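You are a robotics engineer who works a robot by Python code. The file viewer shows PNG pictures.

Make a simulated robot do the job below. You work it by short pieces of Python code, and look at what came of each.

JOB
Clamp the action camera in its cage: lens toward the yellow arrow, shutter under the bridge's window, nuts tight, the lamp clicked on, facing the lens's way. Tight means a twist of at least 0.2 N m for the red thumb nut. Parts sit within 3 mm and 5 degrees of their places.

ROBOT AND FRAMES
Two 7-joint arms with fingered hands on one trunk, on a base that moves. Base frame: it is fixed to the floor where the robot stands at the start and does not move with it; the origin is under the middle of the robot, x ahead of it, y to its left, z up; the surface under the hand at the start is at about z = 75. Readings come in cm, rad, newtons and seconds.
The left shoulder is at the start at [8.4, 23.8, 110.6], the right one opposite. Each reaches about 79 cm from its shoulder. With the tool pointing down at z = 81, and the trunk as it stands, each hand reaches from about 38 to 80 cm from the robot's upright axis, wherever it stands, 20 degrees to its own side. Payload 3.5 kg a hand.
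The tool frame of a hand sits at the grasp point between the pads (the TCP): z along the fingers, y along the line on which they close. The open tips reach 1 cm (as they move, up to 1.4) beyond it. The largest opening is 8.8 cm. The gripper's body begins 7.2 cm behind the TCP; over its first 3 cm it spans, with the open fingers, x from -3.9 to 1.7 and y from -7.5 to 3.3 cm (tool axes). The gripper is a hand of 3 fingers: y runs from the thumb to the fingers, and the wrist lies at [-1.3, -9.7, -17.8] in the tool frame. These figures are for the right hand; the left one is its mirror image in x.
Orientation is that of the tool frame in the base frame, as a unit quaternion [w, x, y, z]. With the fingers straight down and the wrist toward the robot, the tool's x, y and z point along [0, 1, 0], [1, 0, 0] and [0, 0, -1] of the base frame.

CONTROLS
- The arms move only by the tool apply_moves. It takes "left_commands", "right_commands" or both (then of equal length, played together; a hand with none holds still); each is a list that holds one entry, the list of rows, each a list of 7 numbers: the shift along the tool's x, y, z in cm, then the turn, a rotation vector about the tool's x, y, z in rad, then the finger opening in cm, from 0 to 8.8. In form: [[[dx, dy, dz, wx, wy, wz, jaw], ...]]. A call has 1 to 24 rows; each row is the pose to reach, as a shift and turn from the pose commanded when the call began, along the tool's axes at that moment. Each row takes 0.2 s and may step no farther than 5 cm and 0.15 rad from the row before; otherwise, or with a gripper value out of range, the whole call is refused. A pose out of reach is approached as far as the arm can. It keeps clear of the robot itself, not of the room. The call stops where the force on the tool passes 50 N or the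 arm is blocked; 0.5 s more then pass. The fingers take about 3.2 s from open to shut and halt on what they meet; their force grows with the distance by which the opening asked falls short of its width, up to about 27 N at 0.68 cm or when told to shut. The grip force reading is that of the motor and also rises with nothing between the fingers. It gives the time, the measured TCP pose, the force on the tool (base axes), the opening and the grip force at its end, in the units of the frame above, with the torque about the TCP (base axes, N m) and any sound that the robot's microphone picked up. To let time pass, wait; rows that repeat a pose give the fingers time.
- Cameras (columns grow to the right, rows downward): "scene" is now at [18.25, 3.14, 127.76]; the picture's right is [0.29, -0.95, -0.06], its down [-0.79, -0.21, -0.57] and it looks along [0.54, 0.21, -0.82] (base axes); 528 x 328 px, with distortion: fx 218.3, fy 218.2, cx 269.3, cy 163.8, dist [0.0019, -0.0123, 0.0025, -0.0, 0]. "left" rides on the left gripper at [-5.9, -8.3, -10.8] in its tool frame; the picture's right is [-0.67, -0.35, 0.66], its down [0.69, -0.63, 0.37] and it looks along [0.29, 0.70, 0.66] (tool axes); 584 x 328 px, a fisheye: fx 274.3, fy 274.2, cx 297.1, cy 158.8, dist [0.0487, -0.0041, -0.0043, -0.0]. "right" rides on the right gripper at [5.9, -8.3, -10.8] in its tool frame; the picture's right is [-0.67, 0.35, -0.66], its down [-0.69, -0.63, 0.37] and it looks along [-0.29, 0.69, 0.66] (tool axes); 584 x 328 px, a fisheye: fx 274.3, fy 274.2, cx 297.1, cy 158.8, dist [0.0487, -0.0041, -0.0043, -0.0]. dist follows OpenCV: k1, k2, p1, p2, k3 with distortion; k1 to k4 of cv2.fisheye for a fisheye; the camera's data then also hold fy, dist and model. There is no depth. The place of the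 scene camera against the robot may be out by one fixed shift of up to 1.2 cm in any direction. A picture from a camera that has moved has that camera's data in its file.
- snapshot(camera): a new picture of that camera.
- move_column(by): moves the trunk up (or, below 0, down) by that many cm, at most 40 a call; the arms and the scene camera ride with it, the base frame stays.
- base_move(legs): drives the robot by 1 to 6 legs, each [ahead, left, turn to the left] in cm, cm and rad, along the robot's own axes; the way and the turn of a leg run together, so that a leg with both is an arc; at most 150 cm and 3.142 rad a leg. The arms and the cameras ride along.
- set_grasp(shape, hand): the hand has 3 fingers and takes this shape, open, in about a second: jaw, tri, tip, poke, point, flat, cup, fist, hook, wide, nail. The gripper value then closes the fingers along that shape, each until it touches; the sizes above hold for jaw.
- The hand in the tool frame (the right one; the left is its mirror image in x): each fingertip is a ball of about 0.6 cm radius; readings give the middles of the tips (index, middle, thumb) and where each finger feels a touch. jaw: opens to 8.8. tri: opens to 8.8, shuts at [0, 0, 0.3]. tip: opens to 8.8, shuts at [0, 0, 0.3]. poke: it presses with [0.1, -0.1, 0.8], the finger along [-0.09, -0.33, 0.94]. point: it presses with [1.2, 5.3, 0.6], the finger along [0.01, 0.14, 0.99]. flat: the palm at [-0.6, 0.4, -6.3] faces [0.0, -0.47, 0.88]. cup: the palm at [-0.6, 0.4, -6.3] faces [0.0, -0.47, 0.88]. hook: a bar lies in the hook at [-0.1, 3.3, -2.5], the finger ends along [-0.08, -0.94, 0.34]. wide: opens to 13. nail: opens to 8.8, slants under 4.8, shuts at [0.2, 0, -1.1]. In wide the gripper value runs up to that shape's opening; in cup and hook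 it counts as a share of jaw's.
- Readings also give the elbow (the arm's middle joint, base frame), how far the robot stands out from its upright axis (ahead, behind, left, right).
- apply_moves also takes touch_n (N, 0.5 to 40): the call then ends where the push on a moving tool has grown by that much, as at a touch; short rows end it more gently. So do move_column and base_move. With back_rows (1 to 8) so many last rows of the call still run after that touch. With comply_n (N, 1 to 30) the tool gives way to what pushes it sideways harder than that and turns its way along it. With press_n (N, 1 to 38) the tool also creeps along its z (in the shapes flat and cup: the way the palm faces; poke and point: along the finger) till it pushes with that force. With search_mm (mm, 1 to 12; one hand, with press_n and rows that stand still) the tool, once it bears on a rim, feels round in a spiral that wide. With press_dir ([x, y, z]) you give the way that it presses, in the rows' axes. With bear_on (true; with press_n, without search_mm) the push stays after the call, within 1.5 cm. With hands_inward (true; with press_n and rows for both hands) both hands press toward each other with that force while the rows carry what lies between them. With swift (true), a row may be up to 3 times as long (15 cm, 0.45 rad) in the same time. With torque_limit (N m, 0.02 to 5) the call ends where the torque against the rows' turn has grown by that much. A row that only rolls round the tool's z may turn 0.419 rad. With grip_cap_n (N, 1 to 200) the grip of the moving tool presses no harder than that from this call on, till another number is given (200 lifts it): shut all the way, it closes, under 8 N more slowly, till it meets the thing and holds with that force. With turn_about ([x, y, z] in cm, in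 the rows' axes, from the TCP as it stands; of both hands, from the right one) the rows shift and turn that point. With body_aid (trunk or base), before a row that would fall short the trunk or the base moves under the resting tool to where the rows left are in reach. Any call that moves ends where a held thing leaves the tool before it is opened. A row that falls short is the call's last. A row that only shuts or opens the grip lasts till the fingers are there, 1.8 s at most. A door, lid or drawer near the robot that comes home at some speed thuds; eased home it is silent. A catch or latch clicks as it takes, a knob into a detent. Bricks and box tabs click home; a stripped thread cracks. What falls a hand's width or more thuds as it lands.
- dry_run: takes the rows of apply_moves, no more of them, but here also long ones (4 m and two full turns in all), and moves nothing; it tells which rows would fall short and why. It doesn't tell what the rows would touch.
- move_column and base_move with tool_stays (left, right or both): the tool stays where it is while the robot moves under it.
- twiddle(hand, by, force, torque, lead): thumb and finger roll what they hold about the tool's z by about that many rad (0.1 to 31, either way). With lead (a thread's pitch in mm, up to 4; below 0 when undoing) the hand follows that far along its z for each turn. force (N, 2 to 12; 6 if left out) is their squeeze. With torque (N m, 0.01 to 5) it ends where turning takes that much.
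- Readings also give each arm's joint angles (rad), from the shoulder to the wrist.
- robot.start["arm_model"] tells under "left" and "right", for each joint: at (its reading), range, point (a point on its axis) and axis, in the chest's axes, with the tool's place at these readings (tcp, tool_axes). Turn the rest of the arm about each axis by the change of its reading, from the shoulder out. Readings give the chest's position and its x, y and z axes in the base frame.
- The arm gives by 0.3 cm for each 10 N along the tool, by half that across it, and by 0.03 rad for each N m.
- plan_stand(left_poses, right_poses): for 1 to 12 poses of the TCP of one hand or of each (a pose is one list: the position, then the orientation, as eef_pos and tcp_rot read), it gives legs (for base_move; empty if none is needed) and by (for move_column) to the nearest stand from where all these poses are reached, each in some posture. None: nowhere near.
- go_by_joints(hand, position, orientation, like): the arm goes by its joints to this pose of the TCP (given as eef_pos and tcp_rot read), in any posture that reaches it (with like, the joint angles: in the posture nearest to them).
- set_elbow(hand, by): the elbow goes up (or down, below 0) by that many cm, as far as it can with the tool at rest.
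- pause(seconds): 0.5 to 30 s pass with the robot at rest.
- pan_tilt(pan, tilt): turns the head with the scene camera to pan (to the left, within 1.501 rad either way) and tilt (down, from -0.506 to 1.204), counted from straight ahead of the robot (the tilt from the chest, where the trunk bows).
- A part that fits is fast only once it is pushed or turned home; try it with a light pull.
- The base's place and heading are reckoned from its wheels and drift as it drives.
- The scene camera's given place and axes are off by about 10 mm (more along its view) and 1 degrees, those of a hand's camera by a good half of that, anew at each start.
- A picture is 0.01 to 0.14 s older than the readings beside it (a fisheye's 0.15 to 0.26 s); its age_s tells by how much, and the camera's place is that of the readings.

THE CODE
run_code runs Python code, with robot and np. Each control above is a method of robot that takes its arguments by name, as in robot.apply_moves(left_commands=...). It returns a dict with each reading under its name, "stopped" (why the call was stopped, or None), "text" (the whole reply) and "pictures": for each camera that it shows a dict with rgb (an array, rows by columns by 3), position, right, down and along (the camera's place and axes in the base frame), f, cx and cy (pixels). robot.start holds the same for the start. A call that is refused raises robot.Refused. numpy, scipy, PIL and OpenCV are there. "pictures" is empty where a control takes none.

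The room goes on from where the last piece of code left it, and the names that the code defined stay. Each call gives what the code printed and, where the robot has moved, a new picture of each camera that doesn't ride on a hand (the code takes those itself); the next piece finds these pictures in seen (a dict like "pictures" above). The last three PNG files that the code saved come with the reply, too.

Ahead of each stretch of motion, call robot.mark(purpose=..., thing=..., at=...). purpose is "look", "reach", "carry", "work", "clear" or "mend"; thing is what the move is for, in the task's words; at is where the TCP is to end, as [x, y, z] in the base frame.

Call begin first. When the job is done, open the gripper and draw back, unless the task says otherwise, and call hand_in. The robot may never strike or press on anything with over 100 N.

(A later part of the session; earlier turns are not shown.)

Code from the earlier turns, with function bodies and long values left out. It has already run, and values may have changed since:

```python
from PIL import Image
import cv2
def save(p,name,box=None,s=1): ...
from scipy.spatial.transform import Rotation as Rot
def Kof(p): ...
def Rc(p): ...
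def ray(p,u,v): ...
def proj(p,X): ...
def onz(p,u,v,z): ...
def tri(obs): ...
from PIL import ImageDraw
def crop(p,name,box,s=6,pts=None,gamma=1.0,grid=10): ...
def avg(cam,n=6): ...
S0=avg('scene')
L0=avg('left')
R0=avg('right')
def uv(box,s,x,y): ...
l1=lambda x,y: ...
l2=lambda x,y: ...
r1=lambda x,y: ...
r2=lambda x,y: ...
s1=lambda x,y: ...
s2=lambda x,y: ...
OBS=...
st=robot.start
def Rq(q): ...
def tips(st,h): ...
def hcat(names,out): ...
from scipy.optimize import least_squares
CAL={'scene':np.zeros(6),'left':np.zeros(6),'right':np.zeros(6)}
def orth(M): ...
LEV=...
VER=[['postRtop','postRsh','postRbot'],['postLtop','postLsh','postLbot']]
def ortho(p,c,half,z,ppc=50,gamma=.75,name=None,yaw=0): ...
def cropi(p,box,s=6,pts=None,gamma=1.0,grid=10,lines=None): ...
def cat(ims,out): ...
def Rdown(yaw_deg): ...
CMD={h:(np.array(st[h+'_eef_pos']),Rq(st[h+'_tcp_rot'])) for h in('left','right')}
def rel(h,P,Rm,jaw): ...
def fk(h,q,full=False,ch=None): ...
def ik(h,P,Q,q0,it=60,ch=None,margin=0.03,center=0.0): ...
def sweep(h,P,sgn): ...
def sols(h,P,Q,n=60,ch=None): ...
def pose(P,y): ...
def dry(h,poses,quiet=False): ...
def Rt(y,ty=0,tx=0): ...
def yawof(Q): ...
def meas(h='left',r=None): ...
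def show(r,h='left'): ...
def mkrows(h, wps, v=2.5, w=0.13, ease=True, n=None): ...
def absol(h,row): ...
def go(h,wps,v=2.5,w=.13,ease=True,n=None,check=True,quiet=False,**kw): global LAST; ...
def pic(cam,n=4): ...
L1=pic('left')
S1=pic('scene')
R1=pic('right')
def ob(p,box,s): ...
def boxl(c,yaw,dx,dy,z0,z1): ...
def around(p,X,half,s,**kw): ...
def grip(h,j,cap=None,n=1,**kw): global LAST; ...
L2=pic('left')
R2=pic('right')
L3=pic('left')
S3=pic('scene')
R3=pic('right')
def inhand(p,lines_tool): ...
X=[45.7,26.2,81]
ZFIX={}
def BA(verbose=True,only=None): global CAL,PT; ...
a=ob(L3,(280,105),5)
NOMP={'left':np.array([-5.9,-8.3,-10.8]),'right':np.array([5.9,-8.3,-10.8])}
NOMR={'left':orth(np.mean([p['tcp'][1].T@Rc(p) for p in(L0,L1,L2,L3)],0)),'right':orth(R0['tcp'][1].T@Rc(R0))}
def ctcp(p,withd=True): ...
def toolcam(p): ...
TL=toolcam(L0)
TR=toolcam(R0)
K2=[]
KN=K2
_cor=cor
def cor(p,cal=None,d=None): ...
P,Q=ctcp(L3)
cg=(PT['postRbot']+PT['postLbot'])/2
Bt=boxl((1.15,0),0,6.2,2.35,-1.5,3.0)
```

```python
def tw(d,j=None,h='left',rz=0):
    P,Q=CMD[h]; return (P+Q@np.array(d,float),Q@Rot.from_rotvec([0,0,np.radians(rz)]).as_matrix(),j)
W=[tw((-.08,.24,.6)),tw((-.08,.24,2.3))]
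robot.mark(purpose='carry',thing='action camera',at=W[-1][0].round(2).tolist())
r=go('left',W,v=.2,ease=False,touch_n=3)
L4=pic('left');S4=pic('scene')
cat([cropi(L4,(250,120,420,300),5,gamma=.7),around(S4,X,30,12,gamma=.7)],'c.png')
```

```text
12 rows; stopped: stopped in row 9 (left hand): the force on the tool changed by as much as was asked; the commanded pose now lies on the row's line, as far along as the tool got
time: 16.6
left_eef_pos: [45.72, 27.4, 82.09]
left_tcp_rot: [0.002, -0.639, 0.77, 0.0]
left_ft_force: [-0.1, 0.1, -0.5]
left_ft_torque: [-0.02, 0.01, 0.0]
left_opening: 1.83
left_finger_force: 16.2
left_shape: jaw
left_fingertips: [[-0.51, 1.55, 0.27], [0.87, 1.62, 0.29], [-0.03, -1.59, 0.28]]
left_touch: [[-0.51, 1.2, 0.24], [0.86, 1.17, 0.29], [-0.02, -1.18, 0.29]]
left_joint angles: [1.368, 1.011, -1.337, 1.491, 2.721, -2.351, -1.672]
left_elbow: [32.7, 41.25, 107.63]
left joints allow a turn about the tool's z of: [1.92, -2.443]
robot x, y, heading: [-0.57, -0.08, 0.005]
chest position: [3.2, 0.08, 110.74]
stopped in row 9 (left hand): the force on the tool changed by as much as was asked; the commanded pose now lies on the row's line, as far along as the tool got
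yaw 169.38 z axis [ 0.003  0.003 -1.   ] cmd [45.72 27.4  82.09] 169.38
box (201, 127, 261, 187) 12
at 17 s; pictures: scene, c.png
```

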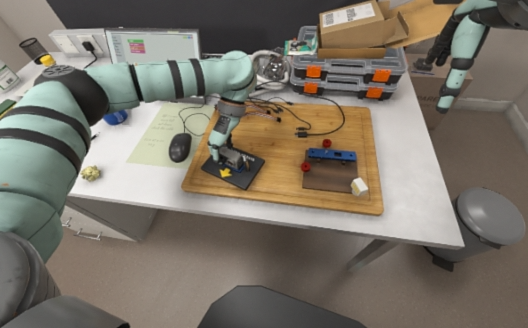

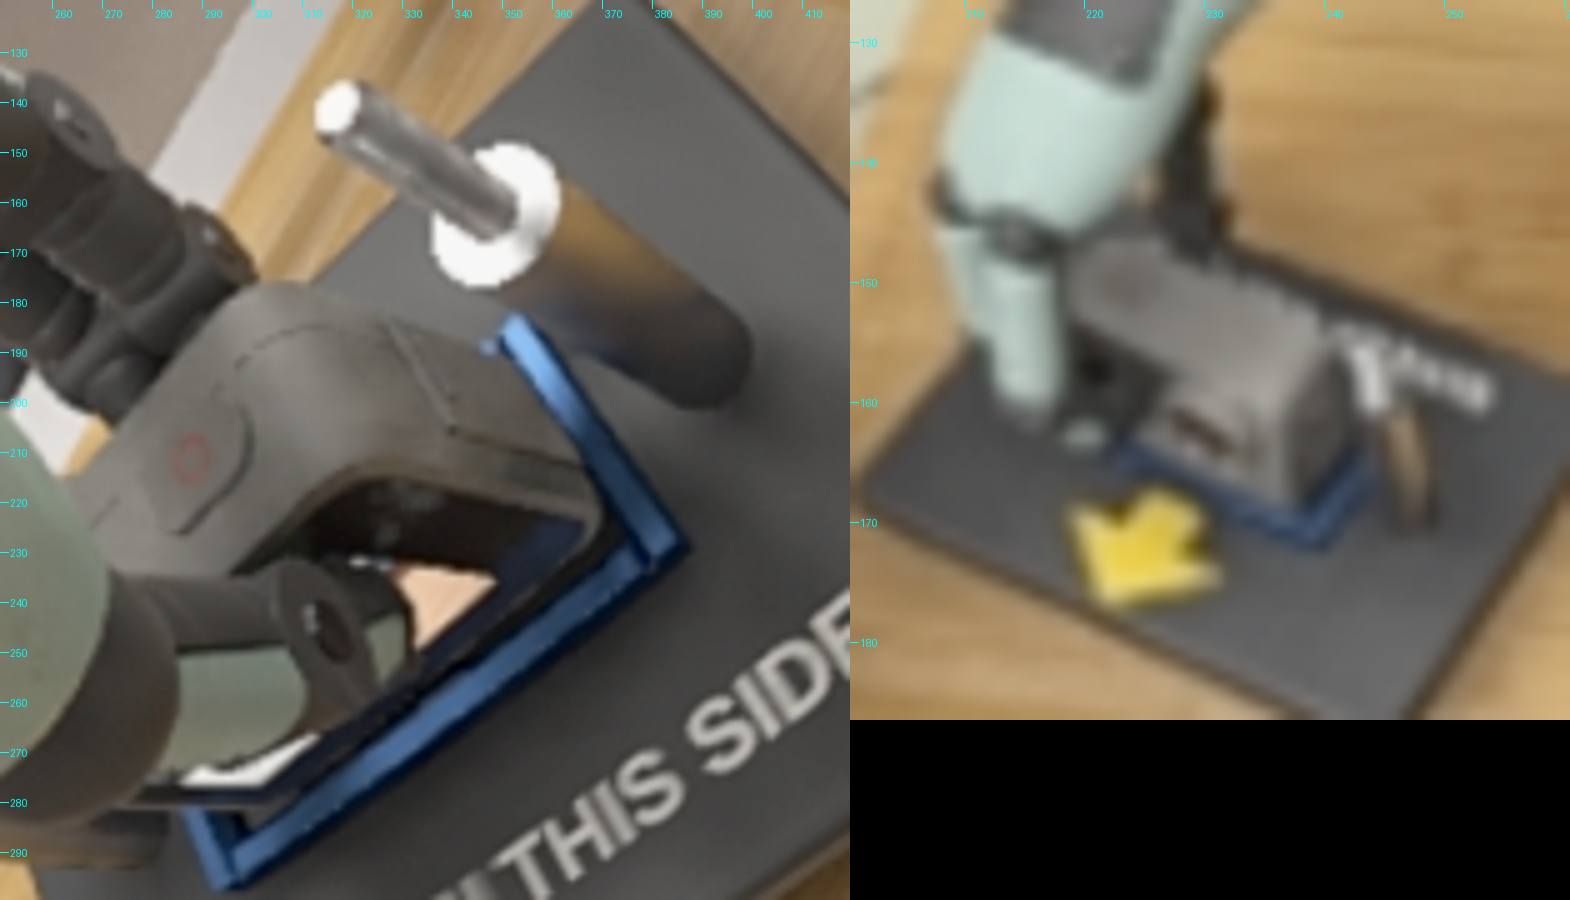

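```python
L4['sig']=1.;a=ob(L4,(250,120),5)
OBS['postLtop'].append(a(338,108));OBS['postLsh'].append(a(496,215));OBS['pkFL'].append(a(690,546));OBS['pkFR'].append(a(222,892));OBS['pkNL'].append(a(518,313))
BA(False,['postLtop','postRtop','pkFL','pkFR','pkNL'])
cg=(PT['postRbot']+PT['postLbot'])/2; dd=PT['postLbot']-PT['postRbot']; cy=np.arctan2(dd[1],dd[0])-np.pi/2; print(cg,np.degrees(cy))
P,Q=ctcp(L4);print(P,Q.T@(cg-P))
R4=pic('right')
cat([ortho(p,cg,4.5,79.03,ppc=90,yaw=cy,gamma=.5) for p in (L3,L4)],'a.png')
cat([ortho(p,cg,4.5,79.03,ppc=60,yaw=cy,gamma=.6) for p in (L0,S4,R4)],'b.png')
```

```text
cost 21.949176359373112 267
scene [ 0.147  1.261 -0.462 -0.013 -0.021 -0.01 ] [0.382 0.281 0.181 0.006 0.007 0.005]
left [-0.075 -0.26   0.884  0.    -0.004 -0.001] [0.092 0.089 0.123 0.005 0.005 0.004]
right [ 0.02  -0.186 -0.548 -0.    -0.008  0.008] [0.137 0.128 0.245 0.005 0.006 0.004]
postRtop [44.53 21.41 85.28] [0.08 0.08 0.12] [(0.3, 0.2), (-0.2, 0.0), (0.4, -0.9)]
postLtop [46.34 31.22 85.29] [0.09 0.08 0.12] [(-0.2, 0.1), (0.1, -0.0), (0.1, -0.2), (0.2, 0.2)]
pkFL [47.92 29.64 78.99] [0.09 0.08 0.15] [(-0.1, 0.3), (-0.4, -0.0), (-0.4, -0.2)]
pkFR [46.49 22.4  78.98] [0.08 0.08 0.14] [(0.1, 0.2), (-0.2, 0.3), (-0.0, 0.0), (-0.6, 0.3)]
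pkNL [44.34 30.25 79.02] [0.1  0.08 0.15] [(0.2, 0.3), (0.4, 0.2), (0.6, 0.1)]
[45.442 26.319 78.365] -10.508759081821728
[45.568 27.524 82.049] [ 1.201 -0.091  3.687]
at 17 s; pictures: a.png, b.png
```

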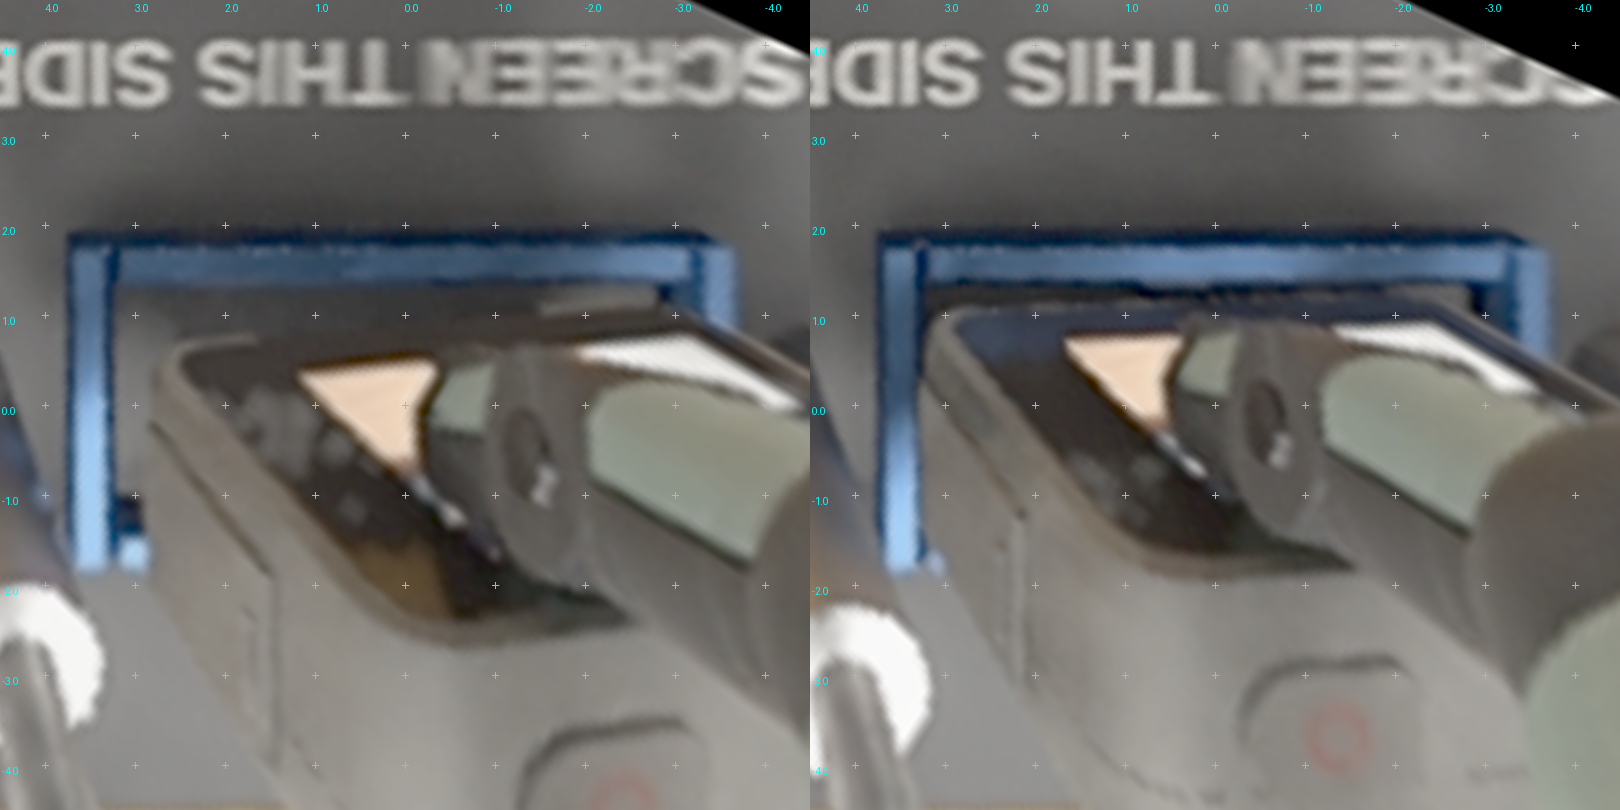

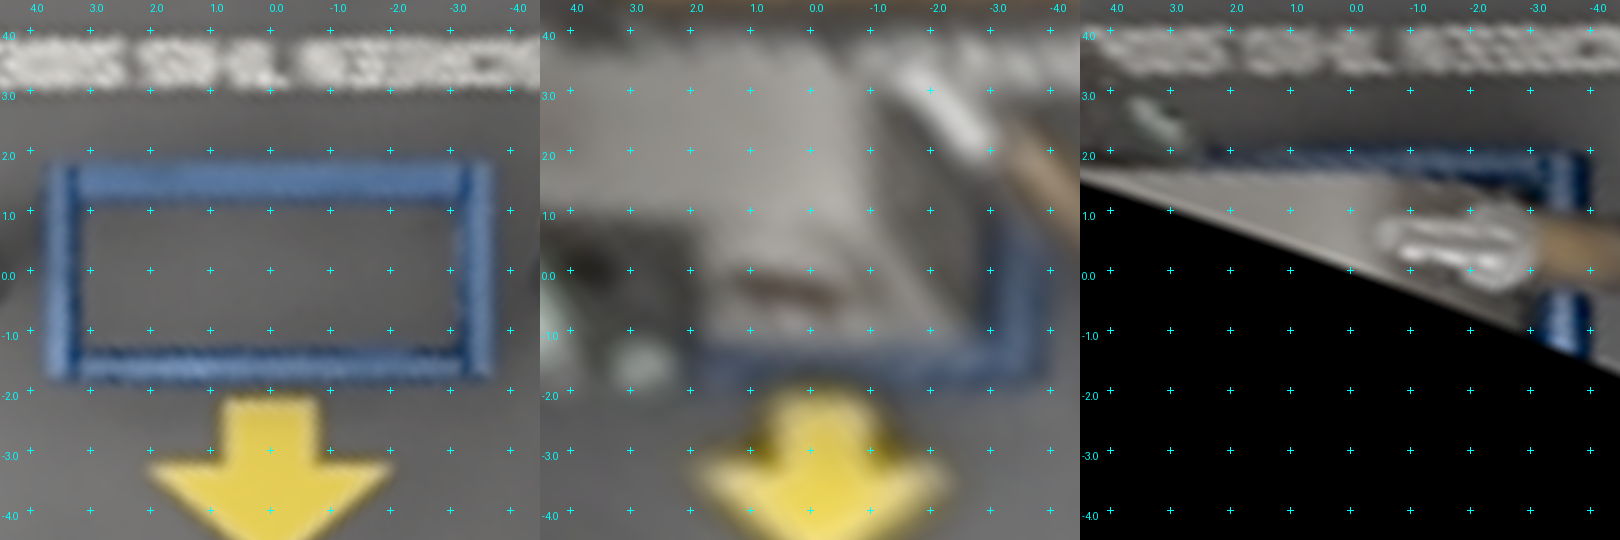

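```python
def planeview(p,O,U,V,ur,vr,ppc=100,gamma=.55):
    p=cor(p); us=np.arange(ur[0],ur[1],1/ppc);vs=np.arange(vr[0],vr[1],1/ppc);A,B_=np.meshgrid(us,vs)
    Xs=np.array(O)+A.reshape(-1,1)*np.array(U)+B_.reshape(-1,1)*np.array(V)
    m=proj(p,Xs).reshape(*A.shape,2).astype(np.float32)
    im=Image.fromarray(cv2.remap((255*(p['rgb']/255.)**gamma).astype(np.uint8),m[...,0],m[...,1],cv2.INTER_CUBIC));d=ImageDraw.Draw(im)
    for i in range(int(np.ceil(ur[0])),int(np.floor(ur[1]))+1):
        x=(i-ur[0])*ppc; d.text((x,2),str(i),fill='cyan')
        for j in range(int(np.ceil(vr[0])),int(np.floor(vr[1]))+1):
            y=(j-vr[0])*ppc; d.line([x-4,y,x+4,y],fill='cyan');d.line([x,y-4,x,y+4],fill='cyan'); d.text((2,y),str(j),fill='cyan')
    return im
cat([planeview(toolcam(p),(0,-1.24,0),(-1,0,0),(0,0,1),(-4.8,2.6),(-2,3.6),75) for p in(L2,L3,L4)],'a.png')
cat([planeview(toolcam(p),(0,0,3.0),(-1,0,0),(0,-1,0),(-4.8,2.6),(-2,2),75) for p in(L2,L3,L4)],'b.png')
cat([planeview(toolcam(p),(-1.95,0,0),(0,1,0),(0,0,1),(-2,2),(-2,3.6),100) for p in(L2,L3,L4)],'c.png')
```

```text
at 17 s; pictures: a.png, b.png, c.png
```

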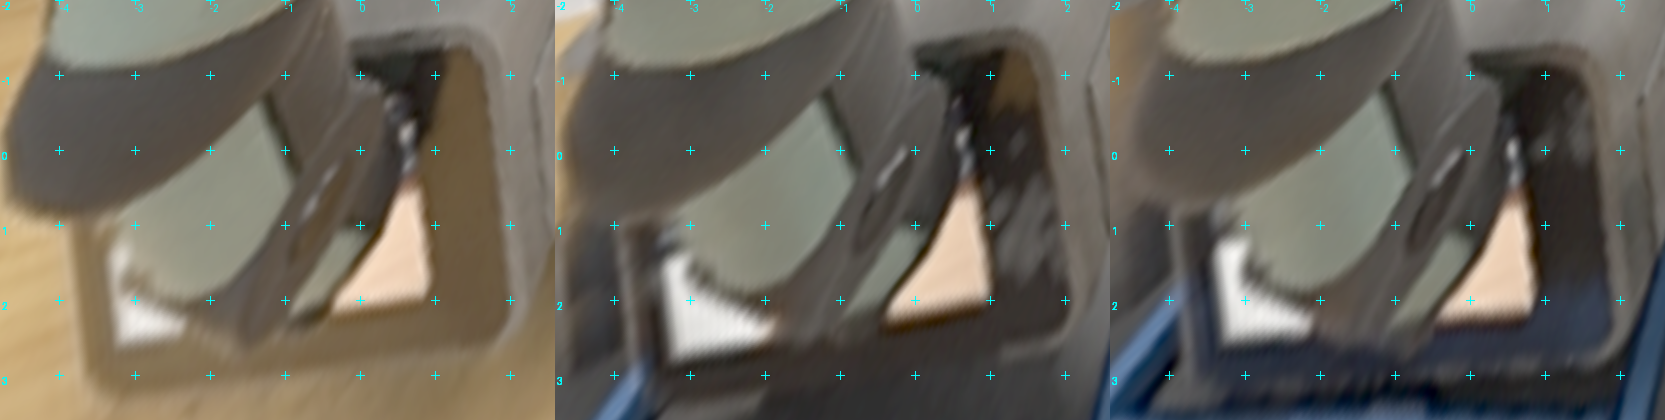

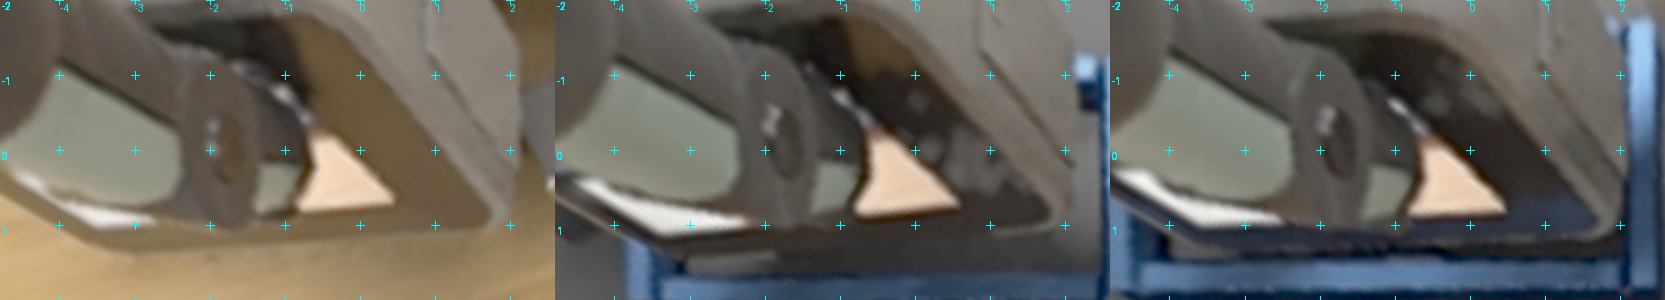

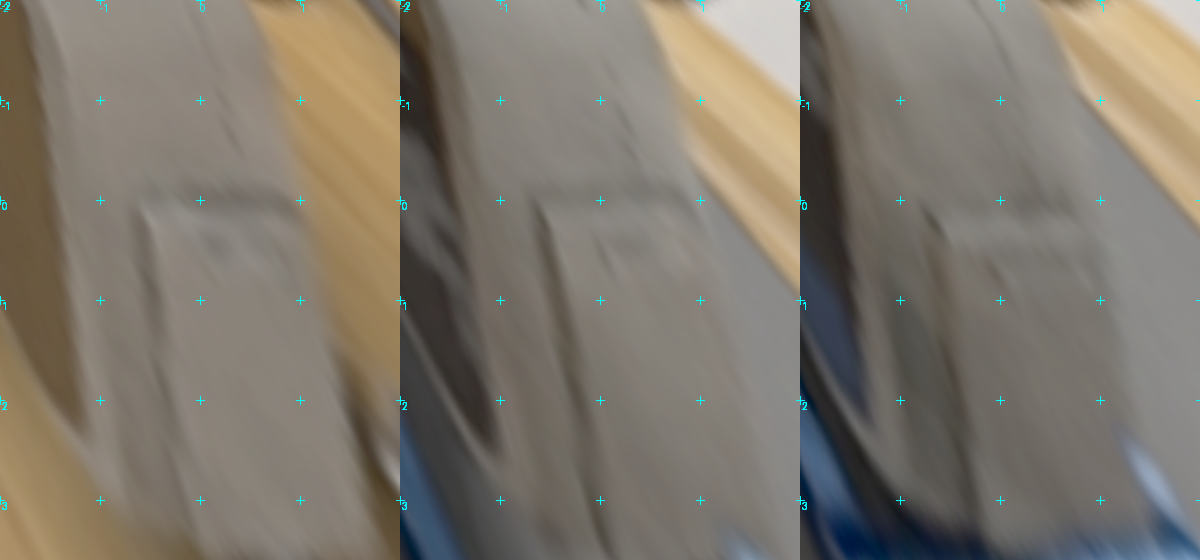

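```python
def tw(d,j=None,h='left',rz=0,ry=0,rx=0):
    P,Q=CMD[h]; return (P+Q@np.array(d,float),Q@Rot.from_rotvec(np.radians([rx,ry,rz])).as_matrix(),j)
W=[tw((.08,-.08,.1),ry=5),tw((.08,-.08,1.1),ry=5)]
robot.mark(purpose='carry',thing='action camera',at=W[-1][0].round(2).tolist())
r=go('left',W,v=.1,w=.03,ease=False,touch_n=4)
L5=pic('left');S5=pic('scene')
cat([cropi(L5,(250,120,420,310),5,gamma=.6),around(S5,X,30,12,gamma=.7)],'c.png')
cat([planeview(toolcam(p),(0,-1.24,0),(-1,0,0),(0,0,1),(-4.8,2.6),(-2,3.6),75) for p in(L4,L5)]+[ortho(L5,cg,4.5,79.03,ppc=70,yaw=cy,gamma=.5)],'a.png')
```

```text
13 rows; stopped: stopped in row 11 (left hand): the force on the tool changed by as much as was asked; the commanded pose now lies on the row's line, as far along as the tool got
time: 19.2
left_eef_pos: [45.79, 27.27, 81.58]
left_tcp_rot: [-0.033, -0.638, 0.769, -0.028]
left_ft_force: [-0.5, 0.5, -0.1]
left_ft_torque: [-0.03, 0.0, -0.03]
left_opening: 1.89
left_finger_force: 15.8
left_shape: jaw
left_fingertips: [[-0.51, 1.55, 0.27], [0.87, 1.62, 0.29], [-0.05, -1.61, 0.23]]
left_touch: [[-0.55, 1.18, 0.25], [0.96, 1.14, 0.28], [-0.02, -1.25, 0.2]]
left_joint angles: [1.326, 1.018, -1.288, 1.461, 2.733, -2.339, -1.754]
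left_elbow: [32.7, 42.18, 106.63]
left joints allow a turn about the tool's z of: [1.745, -2.443]
robot x, y, heading: [-0.57, -0.08, 0.005]
chest position: [3.19, 0.08, 110.74]
stopped in row 11 (left hand): the force on the tool changed by as much as was asked; the commanded pose now lies on the row's line, as far along as the tool got
yaw 169.36 z axis [-0.015 -0.085 -0.996] cmd [45.79 27.27 81.58] 169.36
box (201, 127, 261, 187) 12
at 19 s; pictures: scene, c.png, a.png
```

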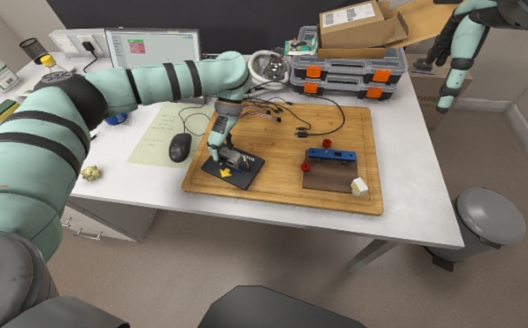

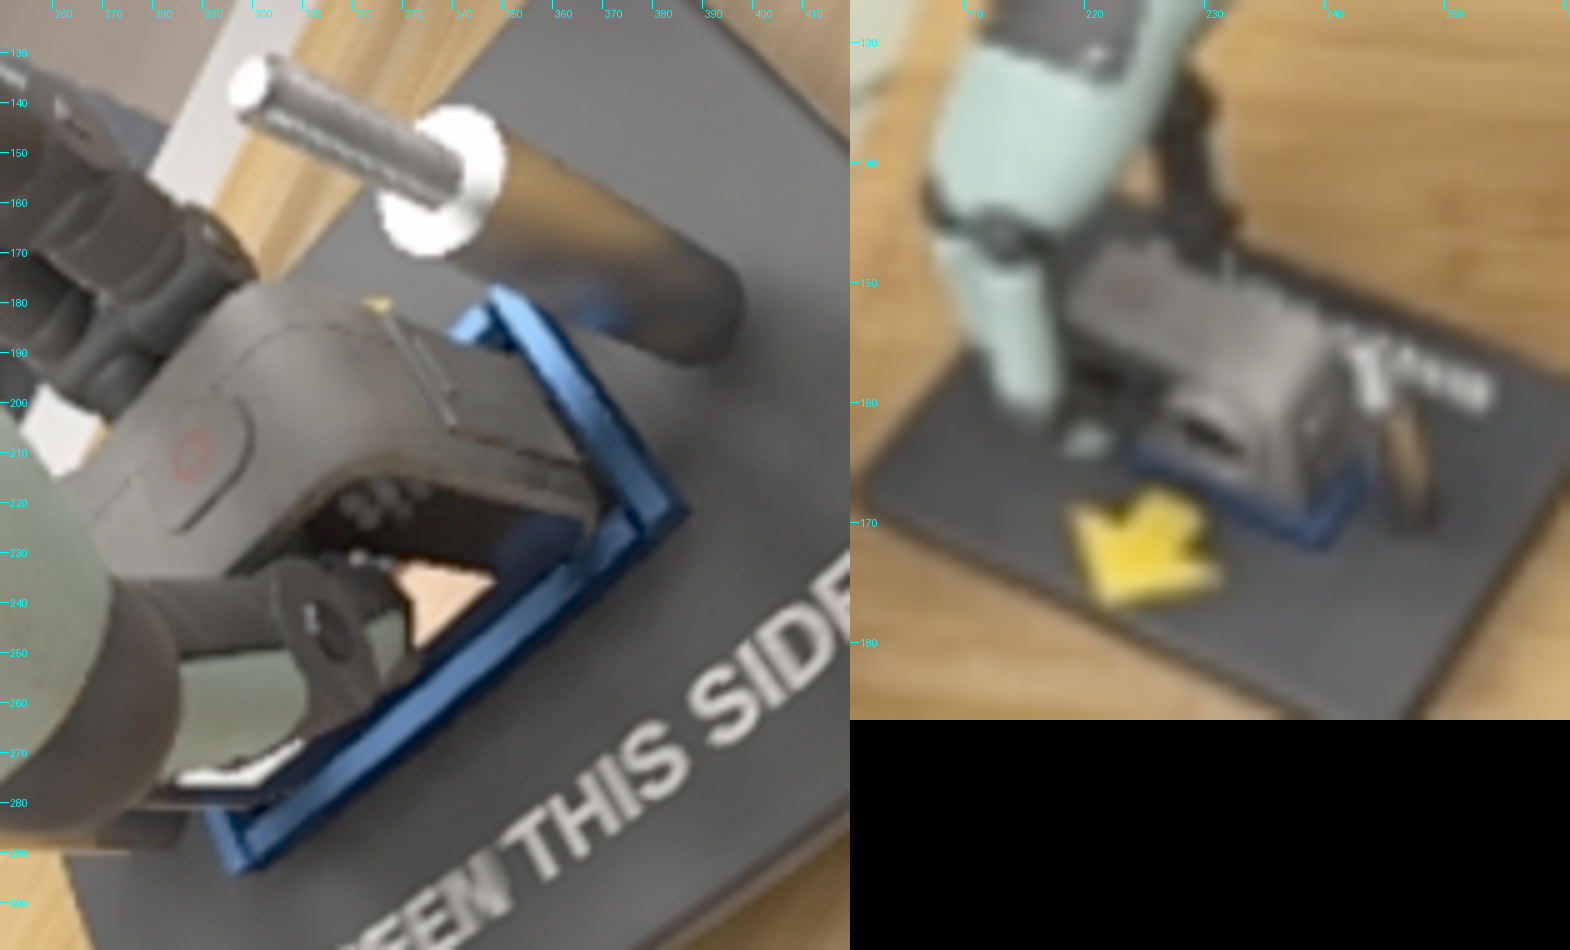

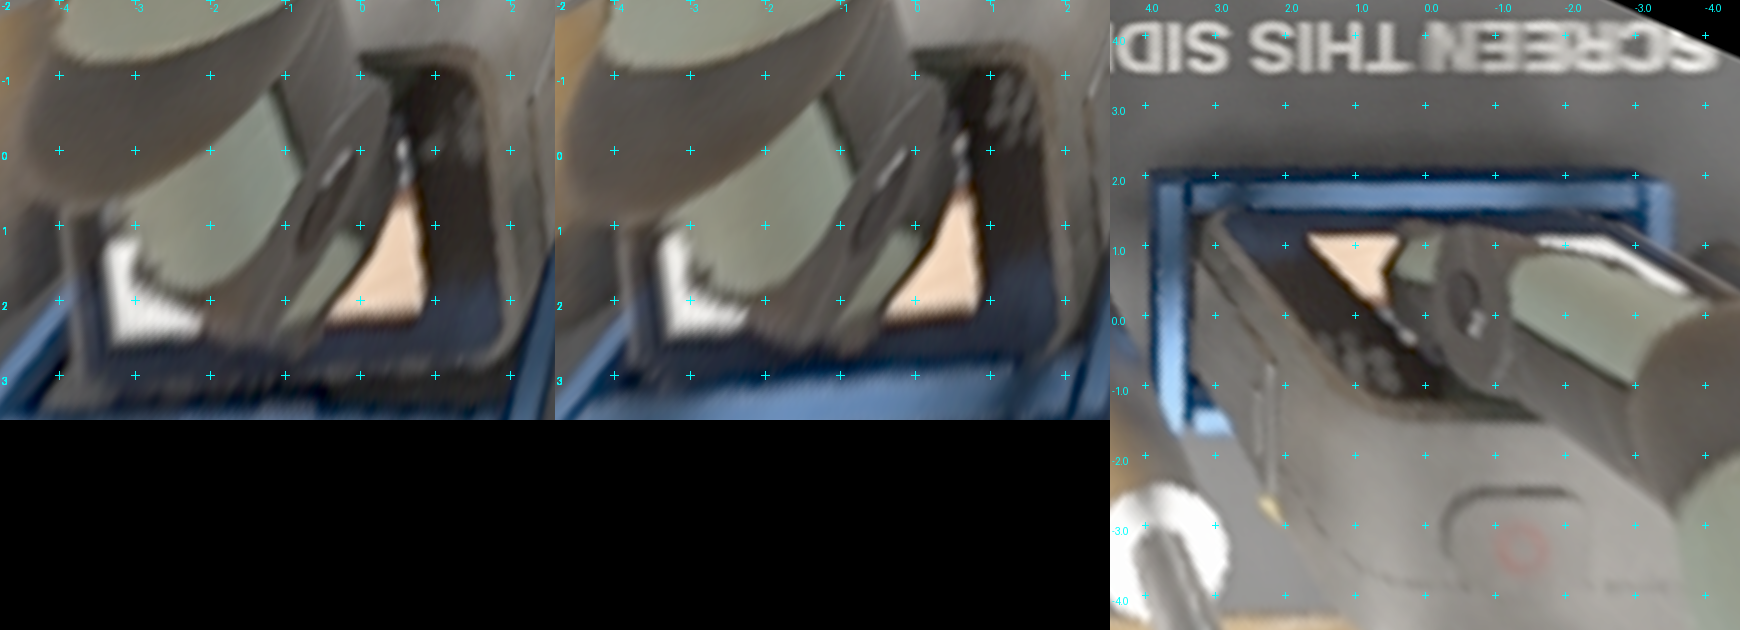

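```python
bc=(PT['holeA']+PT['holeB'])/2; dd=PT['holeA']-PT['holeB']; by=np.degrees(np.arctan2(dd[1],dd[0]))-90; print(bc,by,np.linalg.norm(dd))
cat([ortho(p,bc,7,bc[2],ppc=38,yaw=np.radians(by),gamma=.6) for p in (L0,R0,L1)],'a.png')
Bb=boxl(bc[:2],by,2.6,12.4,bc[2]-.6,bc[2])
cat([around(S0,bc,30,10,gamma=.6,lines=Bb),around(R0,bc,45,7,gamma=.6,lines=Bb),around(L0,bc,36,8,gamma=.6,lines=Bb)],'b.png')
up=[((45.8,27.3,86.5),-190.6)]
dry('left',up+[((48,20,86.5),-140),((51,13,86.5),-90),((53,6,86),-40),((54.9,1,84),9),((54.9,1,79.8),9),((54.9,1,84),9),((54,8,85),-45),((53,14,86),-95),((52,20,86.3),-145),((49,25,86.5),-185),((45.5,26.3,86.5),-190.5),((45.5,26.3,83.5),-190.5)])
dry('left',up+[((50,13,86),-180),((54.9,1,84),-171),((54.9,1,79.8),-171)])
for z in(86,87,88,89): dry('left',[((45.5,26.3,z),-190.5)])
```

```text
[54.924  1.061 79.87 ] 8.98103947703899 9.965863862690885
box (301, 123, 361, 183) 10
box (103, 126, 193, 216) 7
box (501, 25, 573, 97) 8
left hand would fall short: row 2, 11, 12 (row 2: joint 5 at its end (1 is at the shoulder); short by 6.1 cm and 0.681 rad; another posture of the arm reaches the last pose; )
left hand would fall short: row 2, 3, 4 (row 2: joint 5 at its end (1 is at the shoulder); short by 10.2 cm and 0.122 rad; the last pose is in reach with the trunk moved by -15.0 cm; )
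every row is in reach
every row is in reach
every row is in reach
left hand would fall short: row 1 (row 1: joint 5 at its end (1 is at the shoulder); short by 1.3 cm and 0.017 rad; another posture of the arm reaches the last pose; )
at 19 s; pictures: scene, a.png, b.png
```

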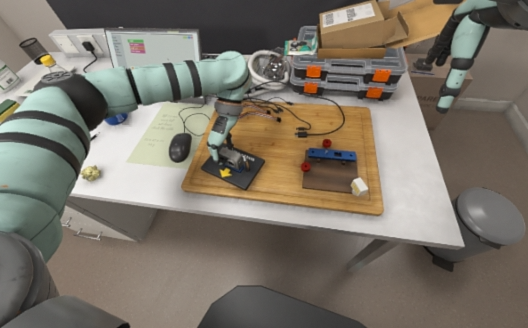

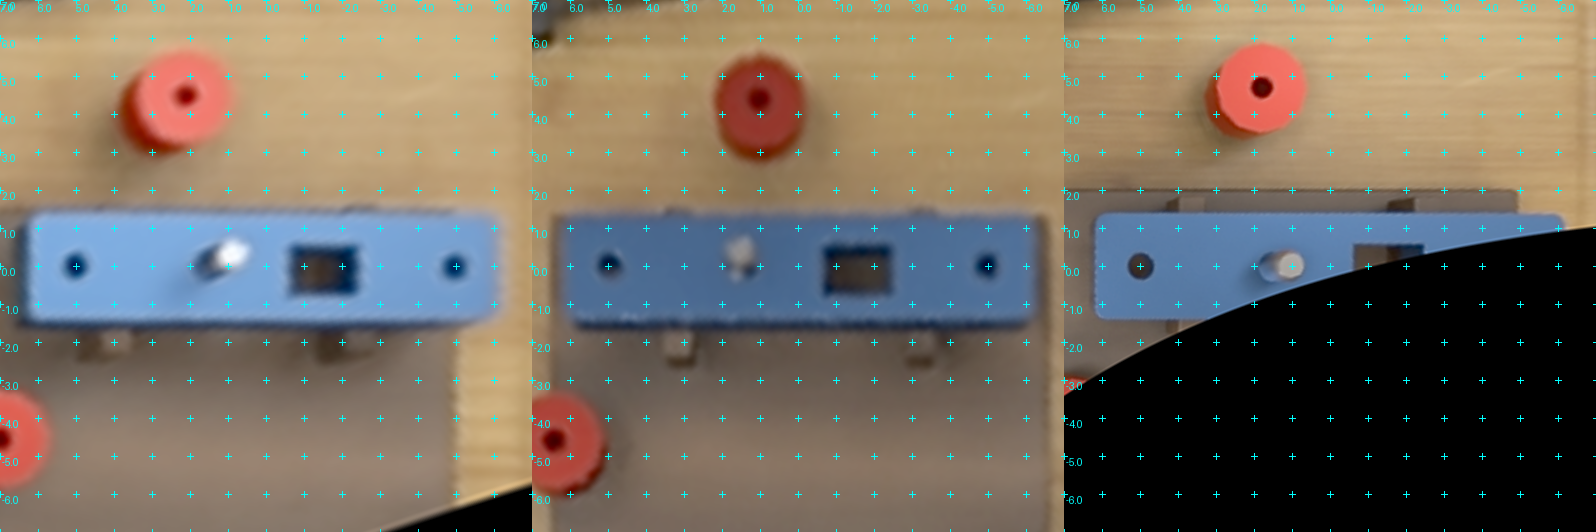

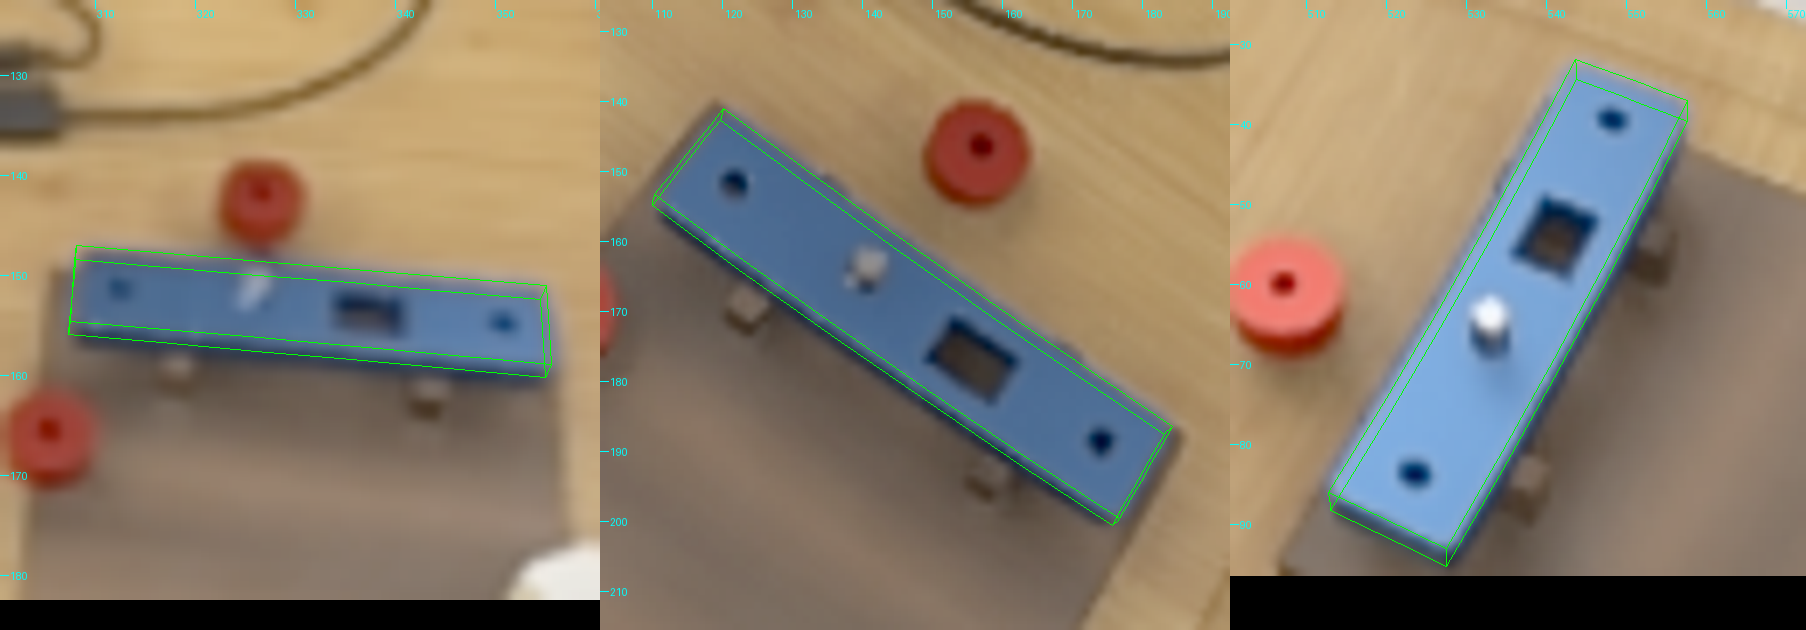

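```python
robot.mark(purpose='clear',thing='action camera',at=[45.8,27.3,88.5])
r=grip('left',4.8)
r=robot.move_column(by=7);LAST=r
for h in CMD: CMD[h]=meas(h)
print(r['text'])
L6=pic('left');S6=pic('scene');R6=pic('right')
save(L6,'l.png',None,2);save(R6,'r.png',None,2)
```

```text
stopped None
time: 20.6
left_eef_pos: [45.8, 27.27, 81.57]
left_tcp_rot: [-0.033, -0.638, 0.769, -0.028]
left_ft_force: [-0.7, 0.5, -0.2]
left_mean force: [-0.08, 0.07, 0.09]
left_ft_torque: [0.02, 0.0, -0.01]
left_opening: 4.72
left_finger_force: 0.0
left_shape: jaw
left_fingertips: [[-0.48, 3.03, 0.24], [0.86, 2.99, 0.32], [0.01, -3.11, 0.35]]
left_joint angles: [1.325, 1.018, -1.288, 1.463, 2.733, -2.339, -1.752]
left_elbow: [32.7, 42.18, 106.63]
left joints allow a turn about the tool's z of: [1.745, -2.443]
robot x, y, heading: [-0.57, -0.08, 0.005]
chest position: [3.19, 0.08, 110.74]
yaw 169.36 z axis [-0.015 -0.085 -0.996] cmd [45.79 27.27 81.58] 169.36
time: 22.1
left_eef_pos: [45.78, 27.14, 88.36]
left_tcp_rot: [-0.032, -0.638, 0.769, -0.028]
left_ft_force: [-0.3, -0.1, -0.1]
left_ft_torque: [0.0, 0.0, -0.01]
left_opening: 4.73
left_finger_force: 0.1
left_shape: jaw
left_fingertips: [[-0.48, 3.03, 0.24], [0.86, 2.99, 0.32], [0.01, -3.11, 0.35]]
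left_joint angles: [1.292, 0.915, -1.344, 1.295, 2.73, -2.346, -1.836]
left_elbow: [31.52, 39.93, 114.32]
right_eef_pos: [46.24, -8.72, 116.39]
right_tcp_rot: [0.0, 0.706, 0.708, -0.001]
right_ft_force: [0.3, -0.3, -0.4]
right_ft_torque: [0.06, -0.03, -0.01]
right_opening: 8.76
right_finger_force: 0.1
right_shape: jaw
right_fingertips: [[0.54, 4.94, 0.13], [-0.87, 4.94, 0.32], [0.01, -5.06, 0.09]]
right_joint angles: [2.115, 1.072, -1.484, 2.042, -2.18, 1.641, -2.171]
right_elbow: [28.23, -37.76, 135.57]
trunk travel left (down, up): [-25.7, 19.8]
robot x, y, heading: [-0.58, -0.08, 0.005]
stands out: [60.1, 23.0, 46.9, 44.0]
chest position: [0.52, 0.04, 117.97]
chest axes: [[0.9941, -0.0001, -0.1086], [0.0, 1.0, -0.0005], [0.1086, 0.0005, 0.9941]]
head pan, tilt: [0.304, 0.773]
at 22 s; pictures: scene, l.png, r.png
```

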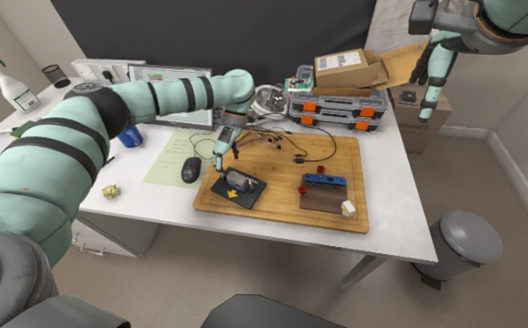

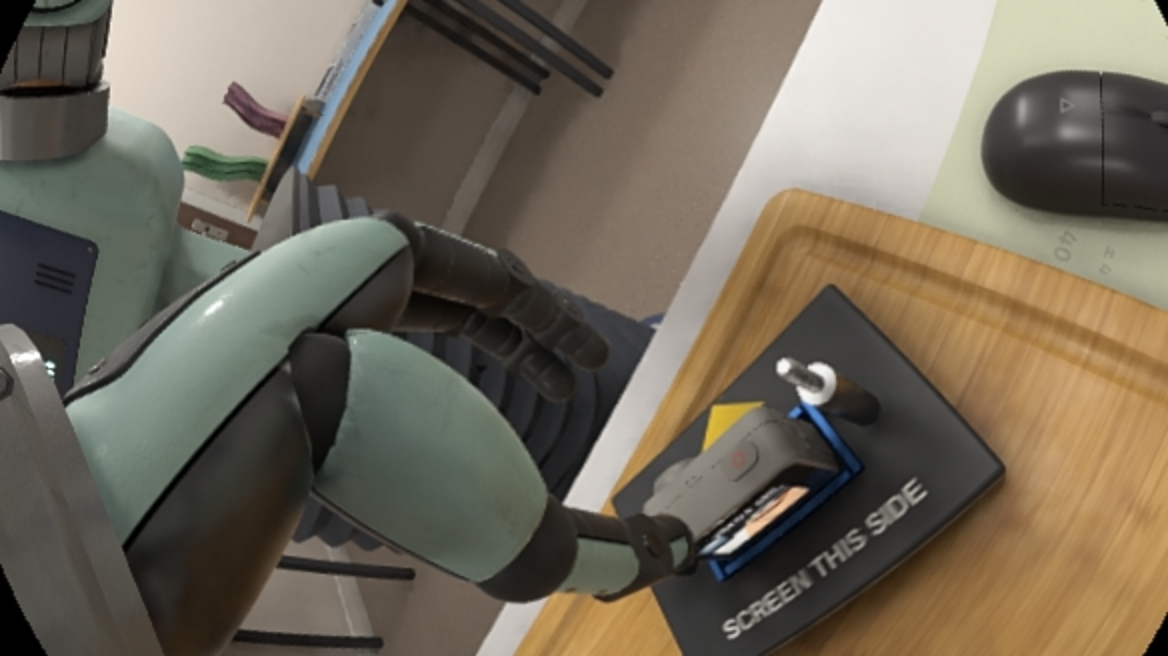

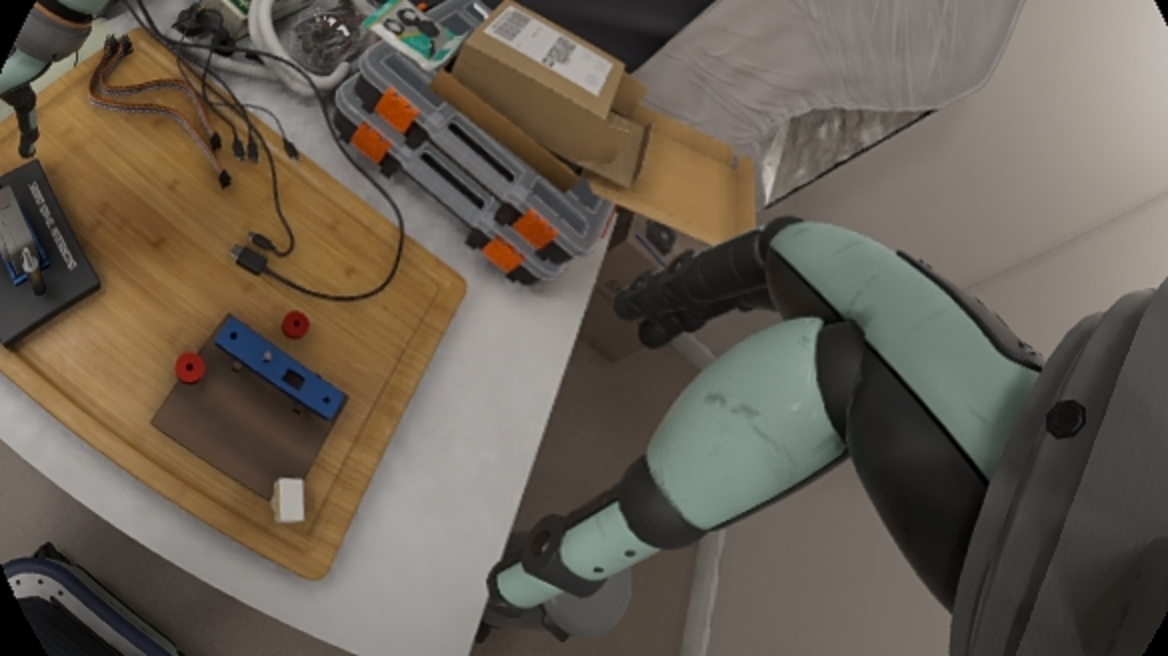

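```python
P_=np.array(list(PT.values()))
cropi(L6,(295,130,510,328),5,P_,gamma=.7).save('a.png')
toB=[((47,23,88),-150),((49.5,16,87.5),-100),((52,8,86),-45),((54.9,1,83.5),9)]
toC=[((54.9,1,79.8),9),((54.9,1,83),9),((53,9,86),-45),((50.5,17,87),-100),((47.5,23.5,87),-150),((45.5,26.3,87),-190.5),((45.5,26.3,83.5),-190.5)]
dry('left',toB+toC)
dry('left',toB+toC[:-1]+[((45.5,26.3,89),-200)])
```

```text
every row is in reach
every row is in reach
at 22 s; pictures: scene, a.png
```

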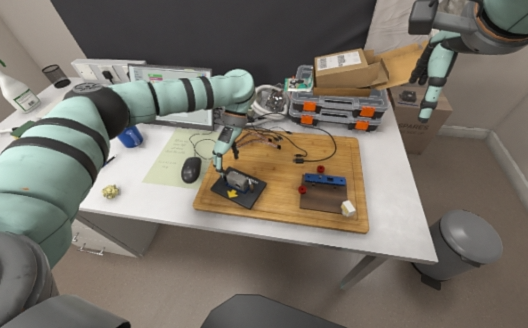

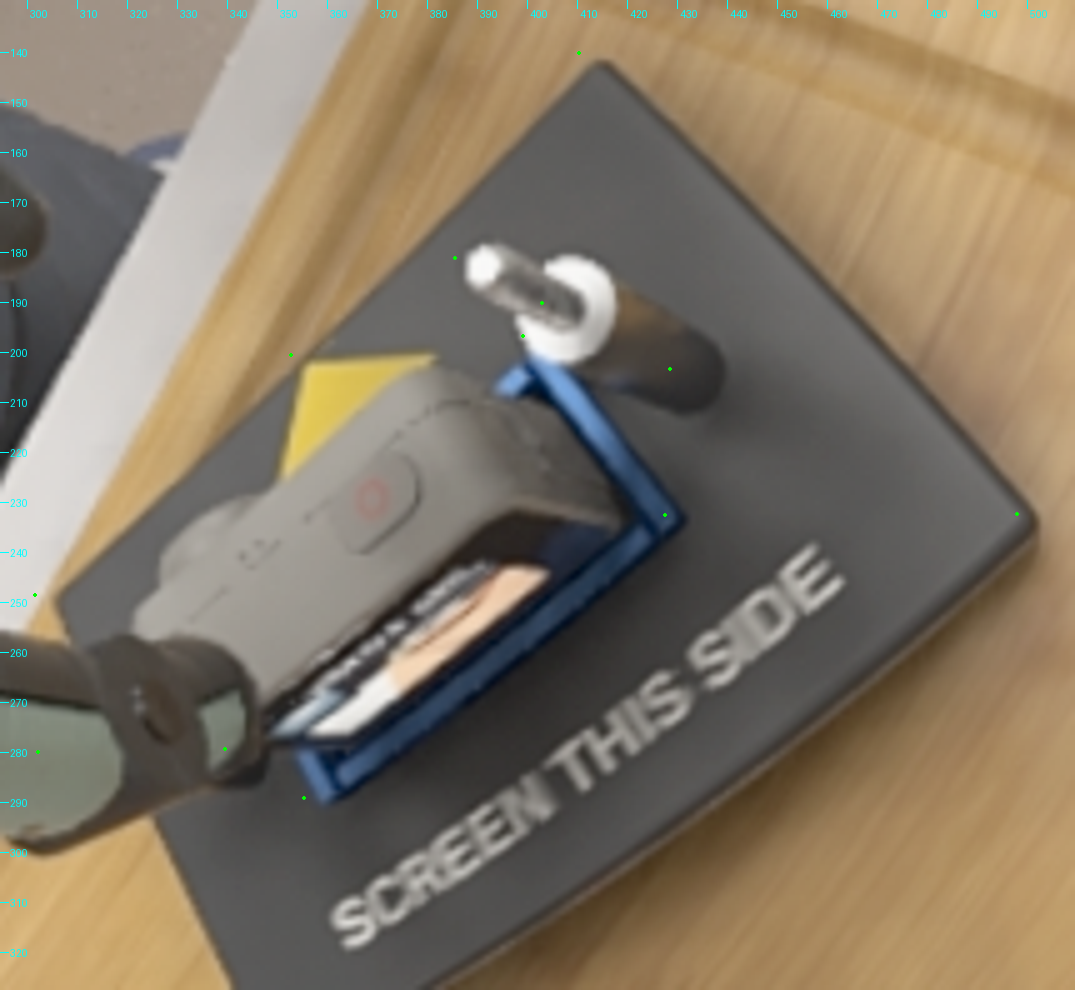

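```python
L6['sig']=1.;a=ob(L6,(295,130),5)
for k,xy in dict(postLtop=(485,268),postLsh=(566,309),postLbot=(690,377),baseNL=(602,57),baseFL=(1040,520),baseNR=(53,600),arrow=(307,363),pkFL=(684,520),pkFR=(322,805)).items(): OBS[k].append(a(*xy))
L5['sig']=1.;a=ob(L5,(250,120),5)
for k,xy in dict(postLtop=(250,85),postLsh=(443,181),pkFL=(689,511),pkFR=(232,875),pkNL=(499,283)).items(): OBS[k].append(a(*xy))
robot.mark(purpose='reach',thing='bridge',at=[55.05,0.9,83])
r=go('left',[(P,y,5) for P,y in toB[:-1]]+[((55.05,.9,83),9,5)],v=2.5,w=.145)
L7=pic('left');S7=pic('scene');R7=pic('right')
save(L7,'l.png',None,2)
cropi(L7,(240,100,440,328),5,P_,gamma=.7).save('a.png')
```

```text
26 rows; stopped: None
time: 28.2
left_eef_pos: [54.92, 0.9, 83.33]
left_tcp_rot: [0.0, 0.652, 0.758, 0.0]
left_ft_force: [0.1, -0.1, -0.3]
left_ft_torque: [-0.03, 0.05, 0.0]
left_opening: 4.94
left_finger_force: 0.1
left_shape: jaw
left_fingertips: [[-0.48, 3.03, 0.24], [0.91, 3.07, 0.33], [0.01, -3.11, 0.35]]
left_joint angles: [1.351, 0.424, -1.484, 1.424, 1.089, -1.508, 2.1]
left_elbow: [35.07, 26.01, 110.17]
left joints allow a turn about the tool's z of: [1.047, -1.222]
robot x, y, heading: [-0.57, -0.08, 0.005]
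chest position: [0.61, -0.06, 118.09]
yaw 8.60 z axis [ 0.  0. -1.] cmd [55.05  0.9  83.  ] 9.00
at 28 s; pictures: scene, l.png, a.png
```

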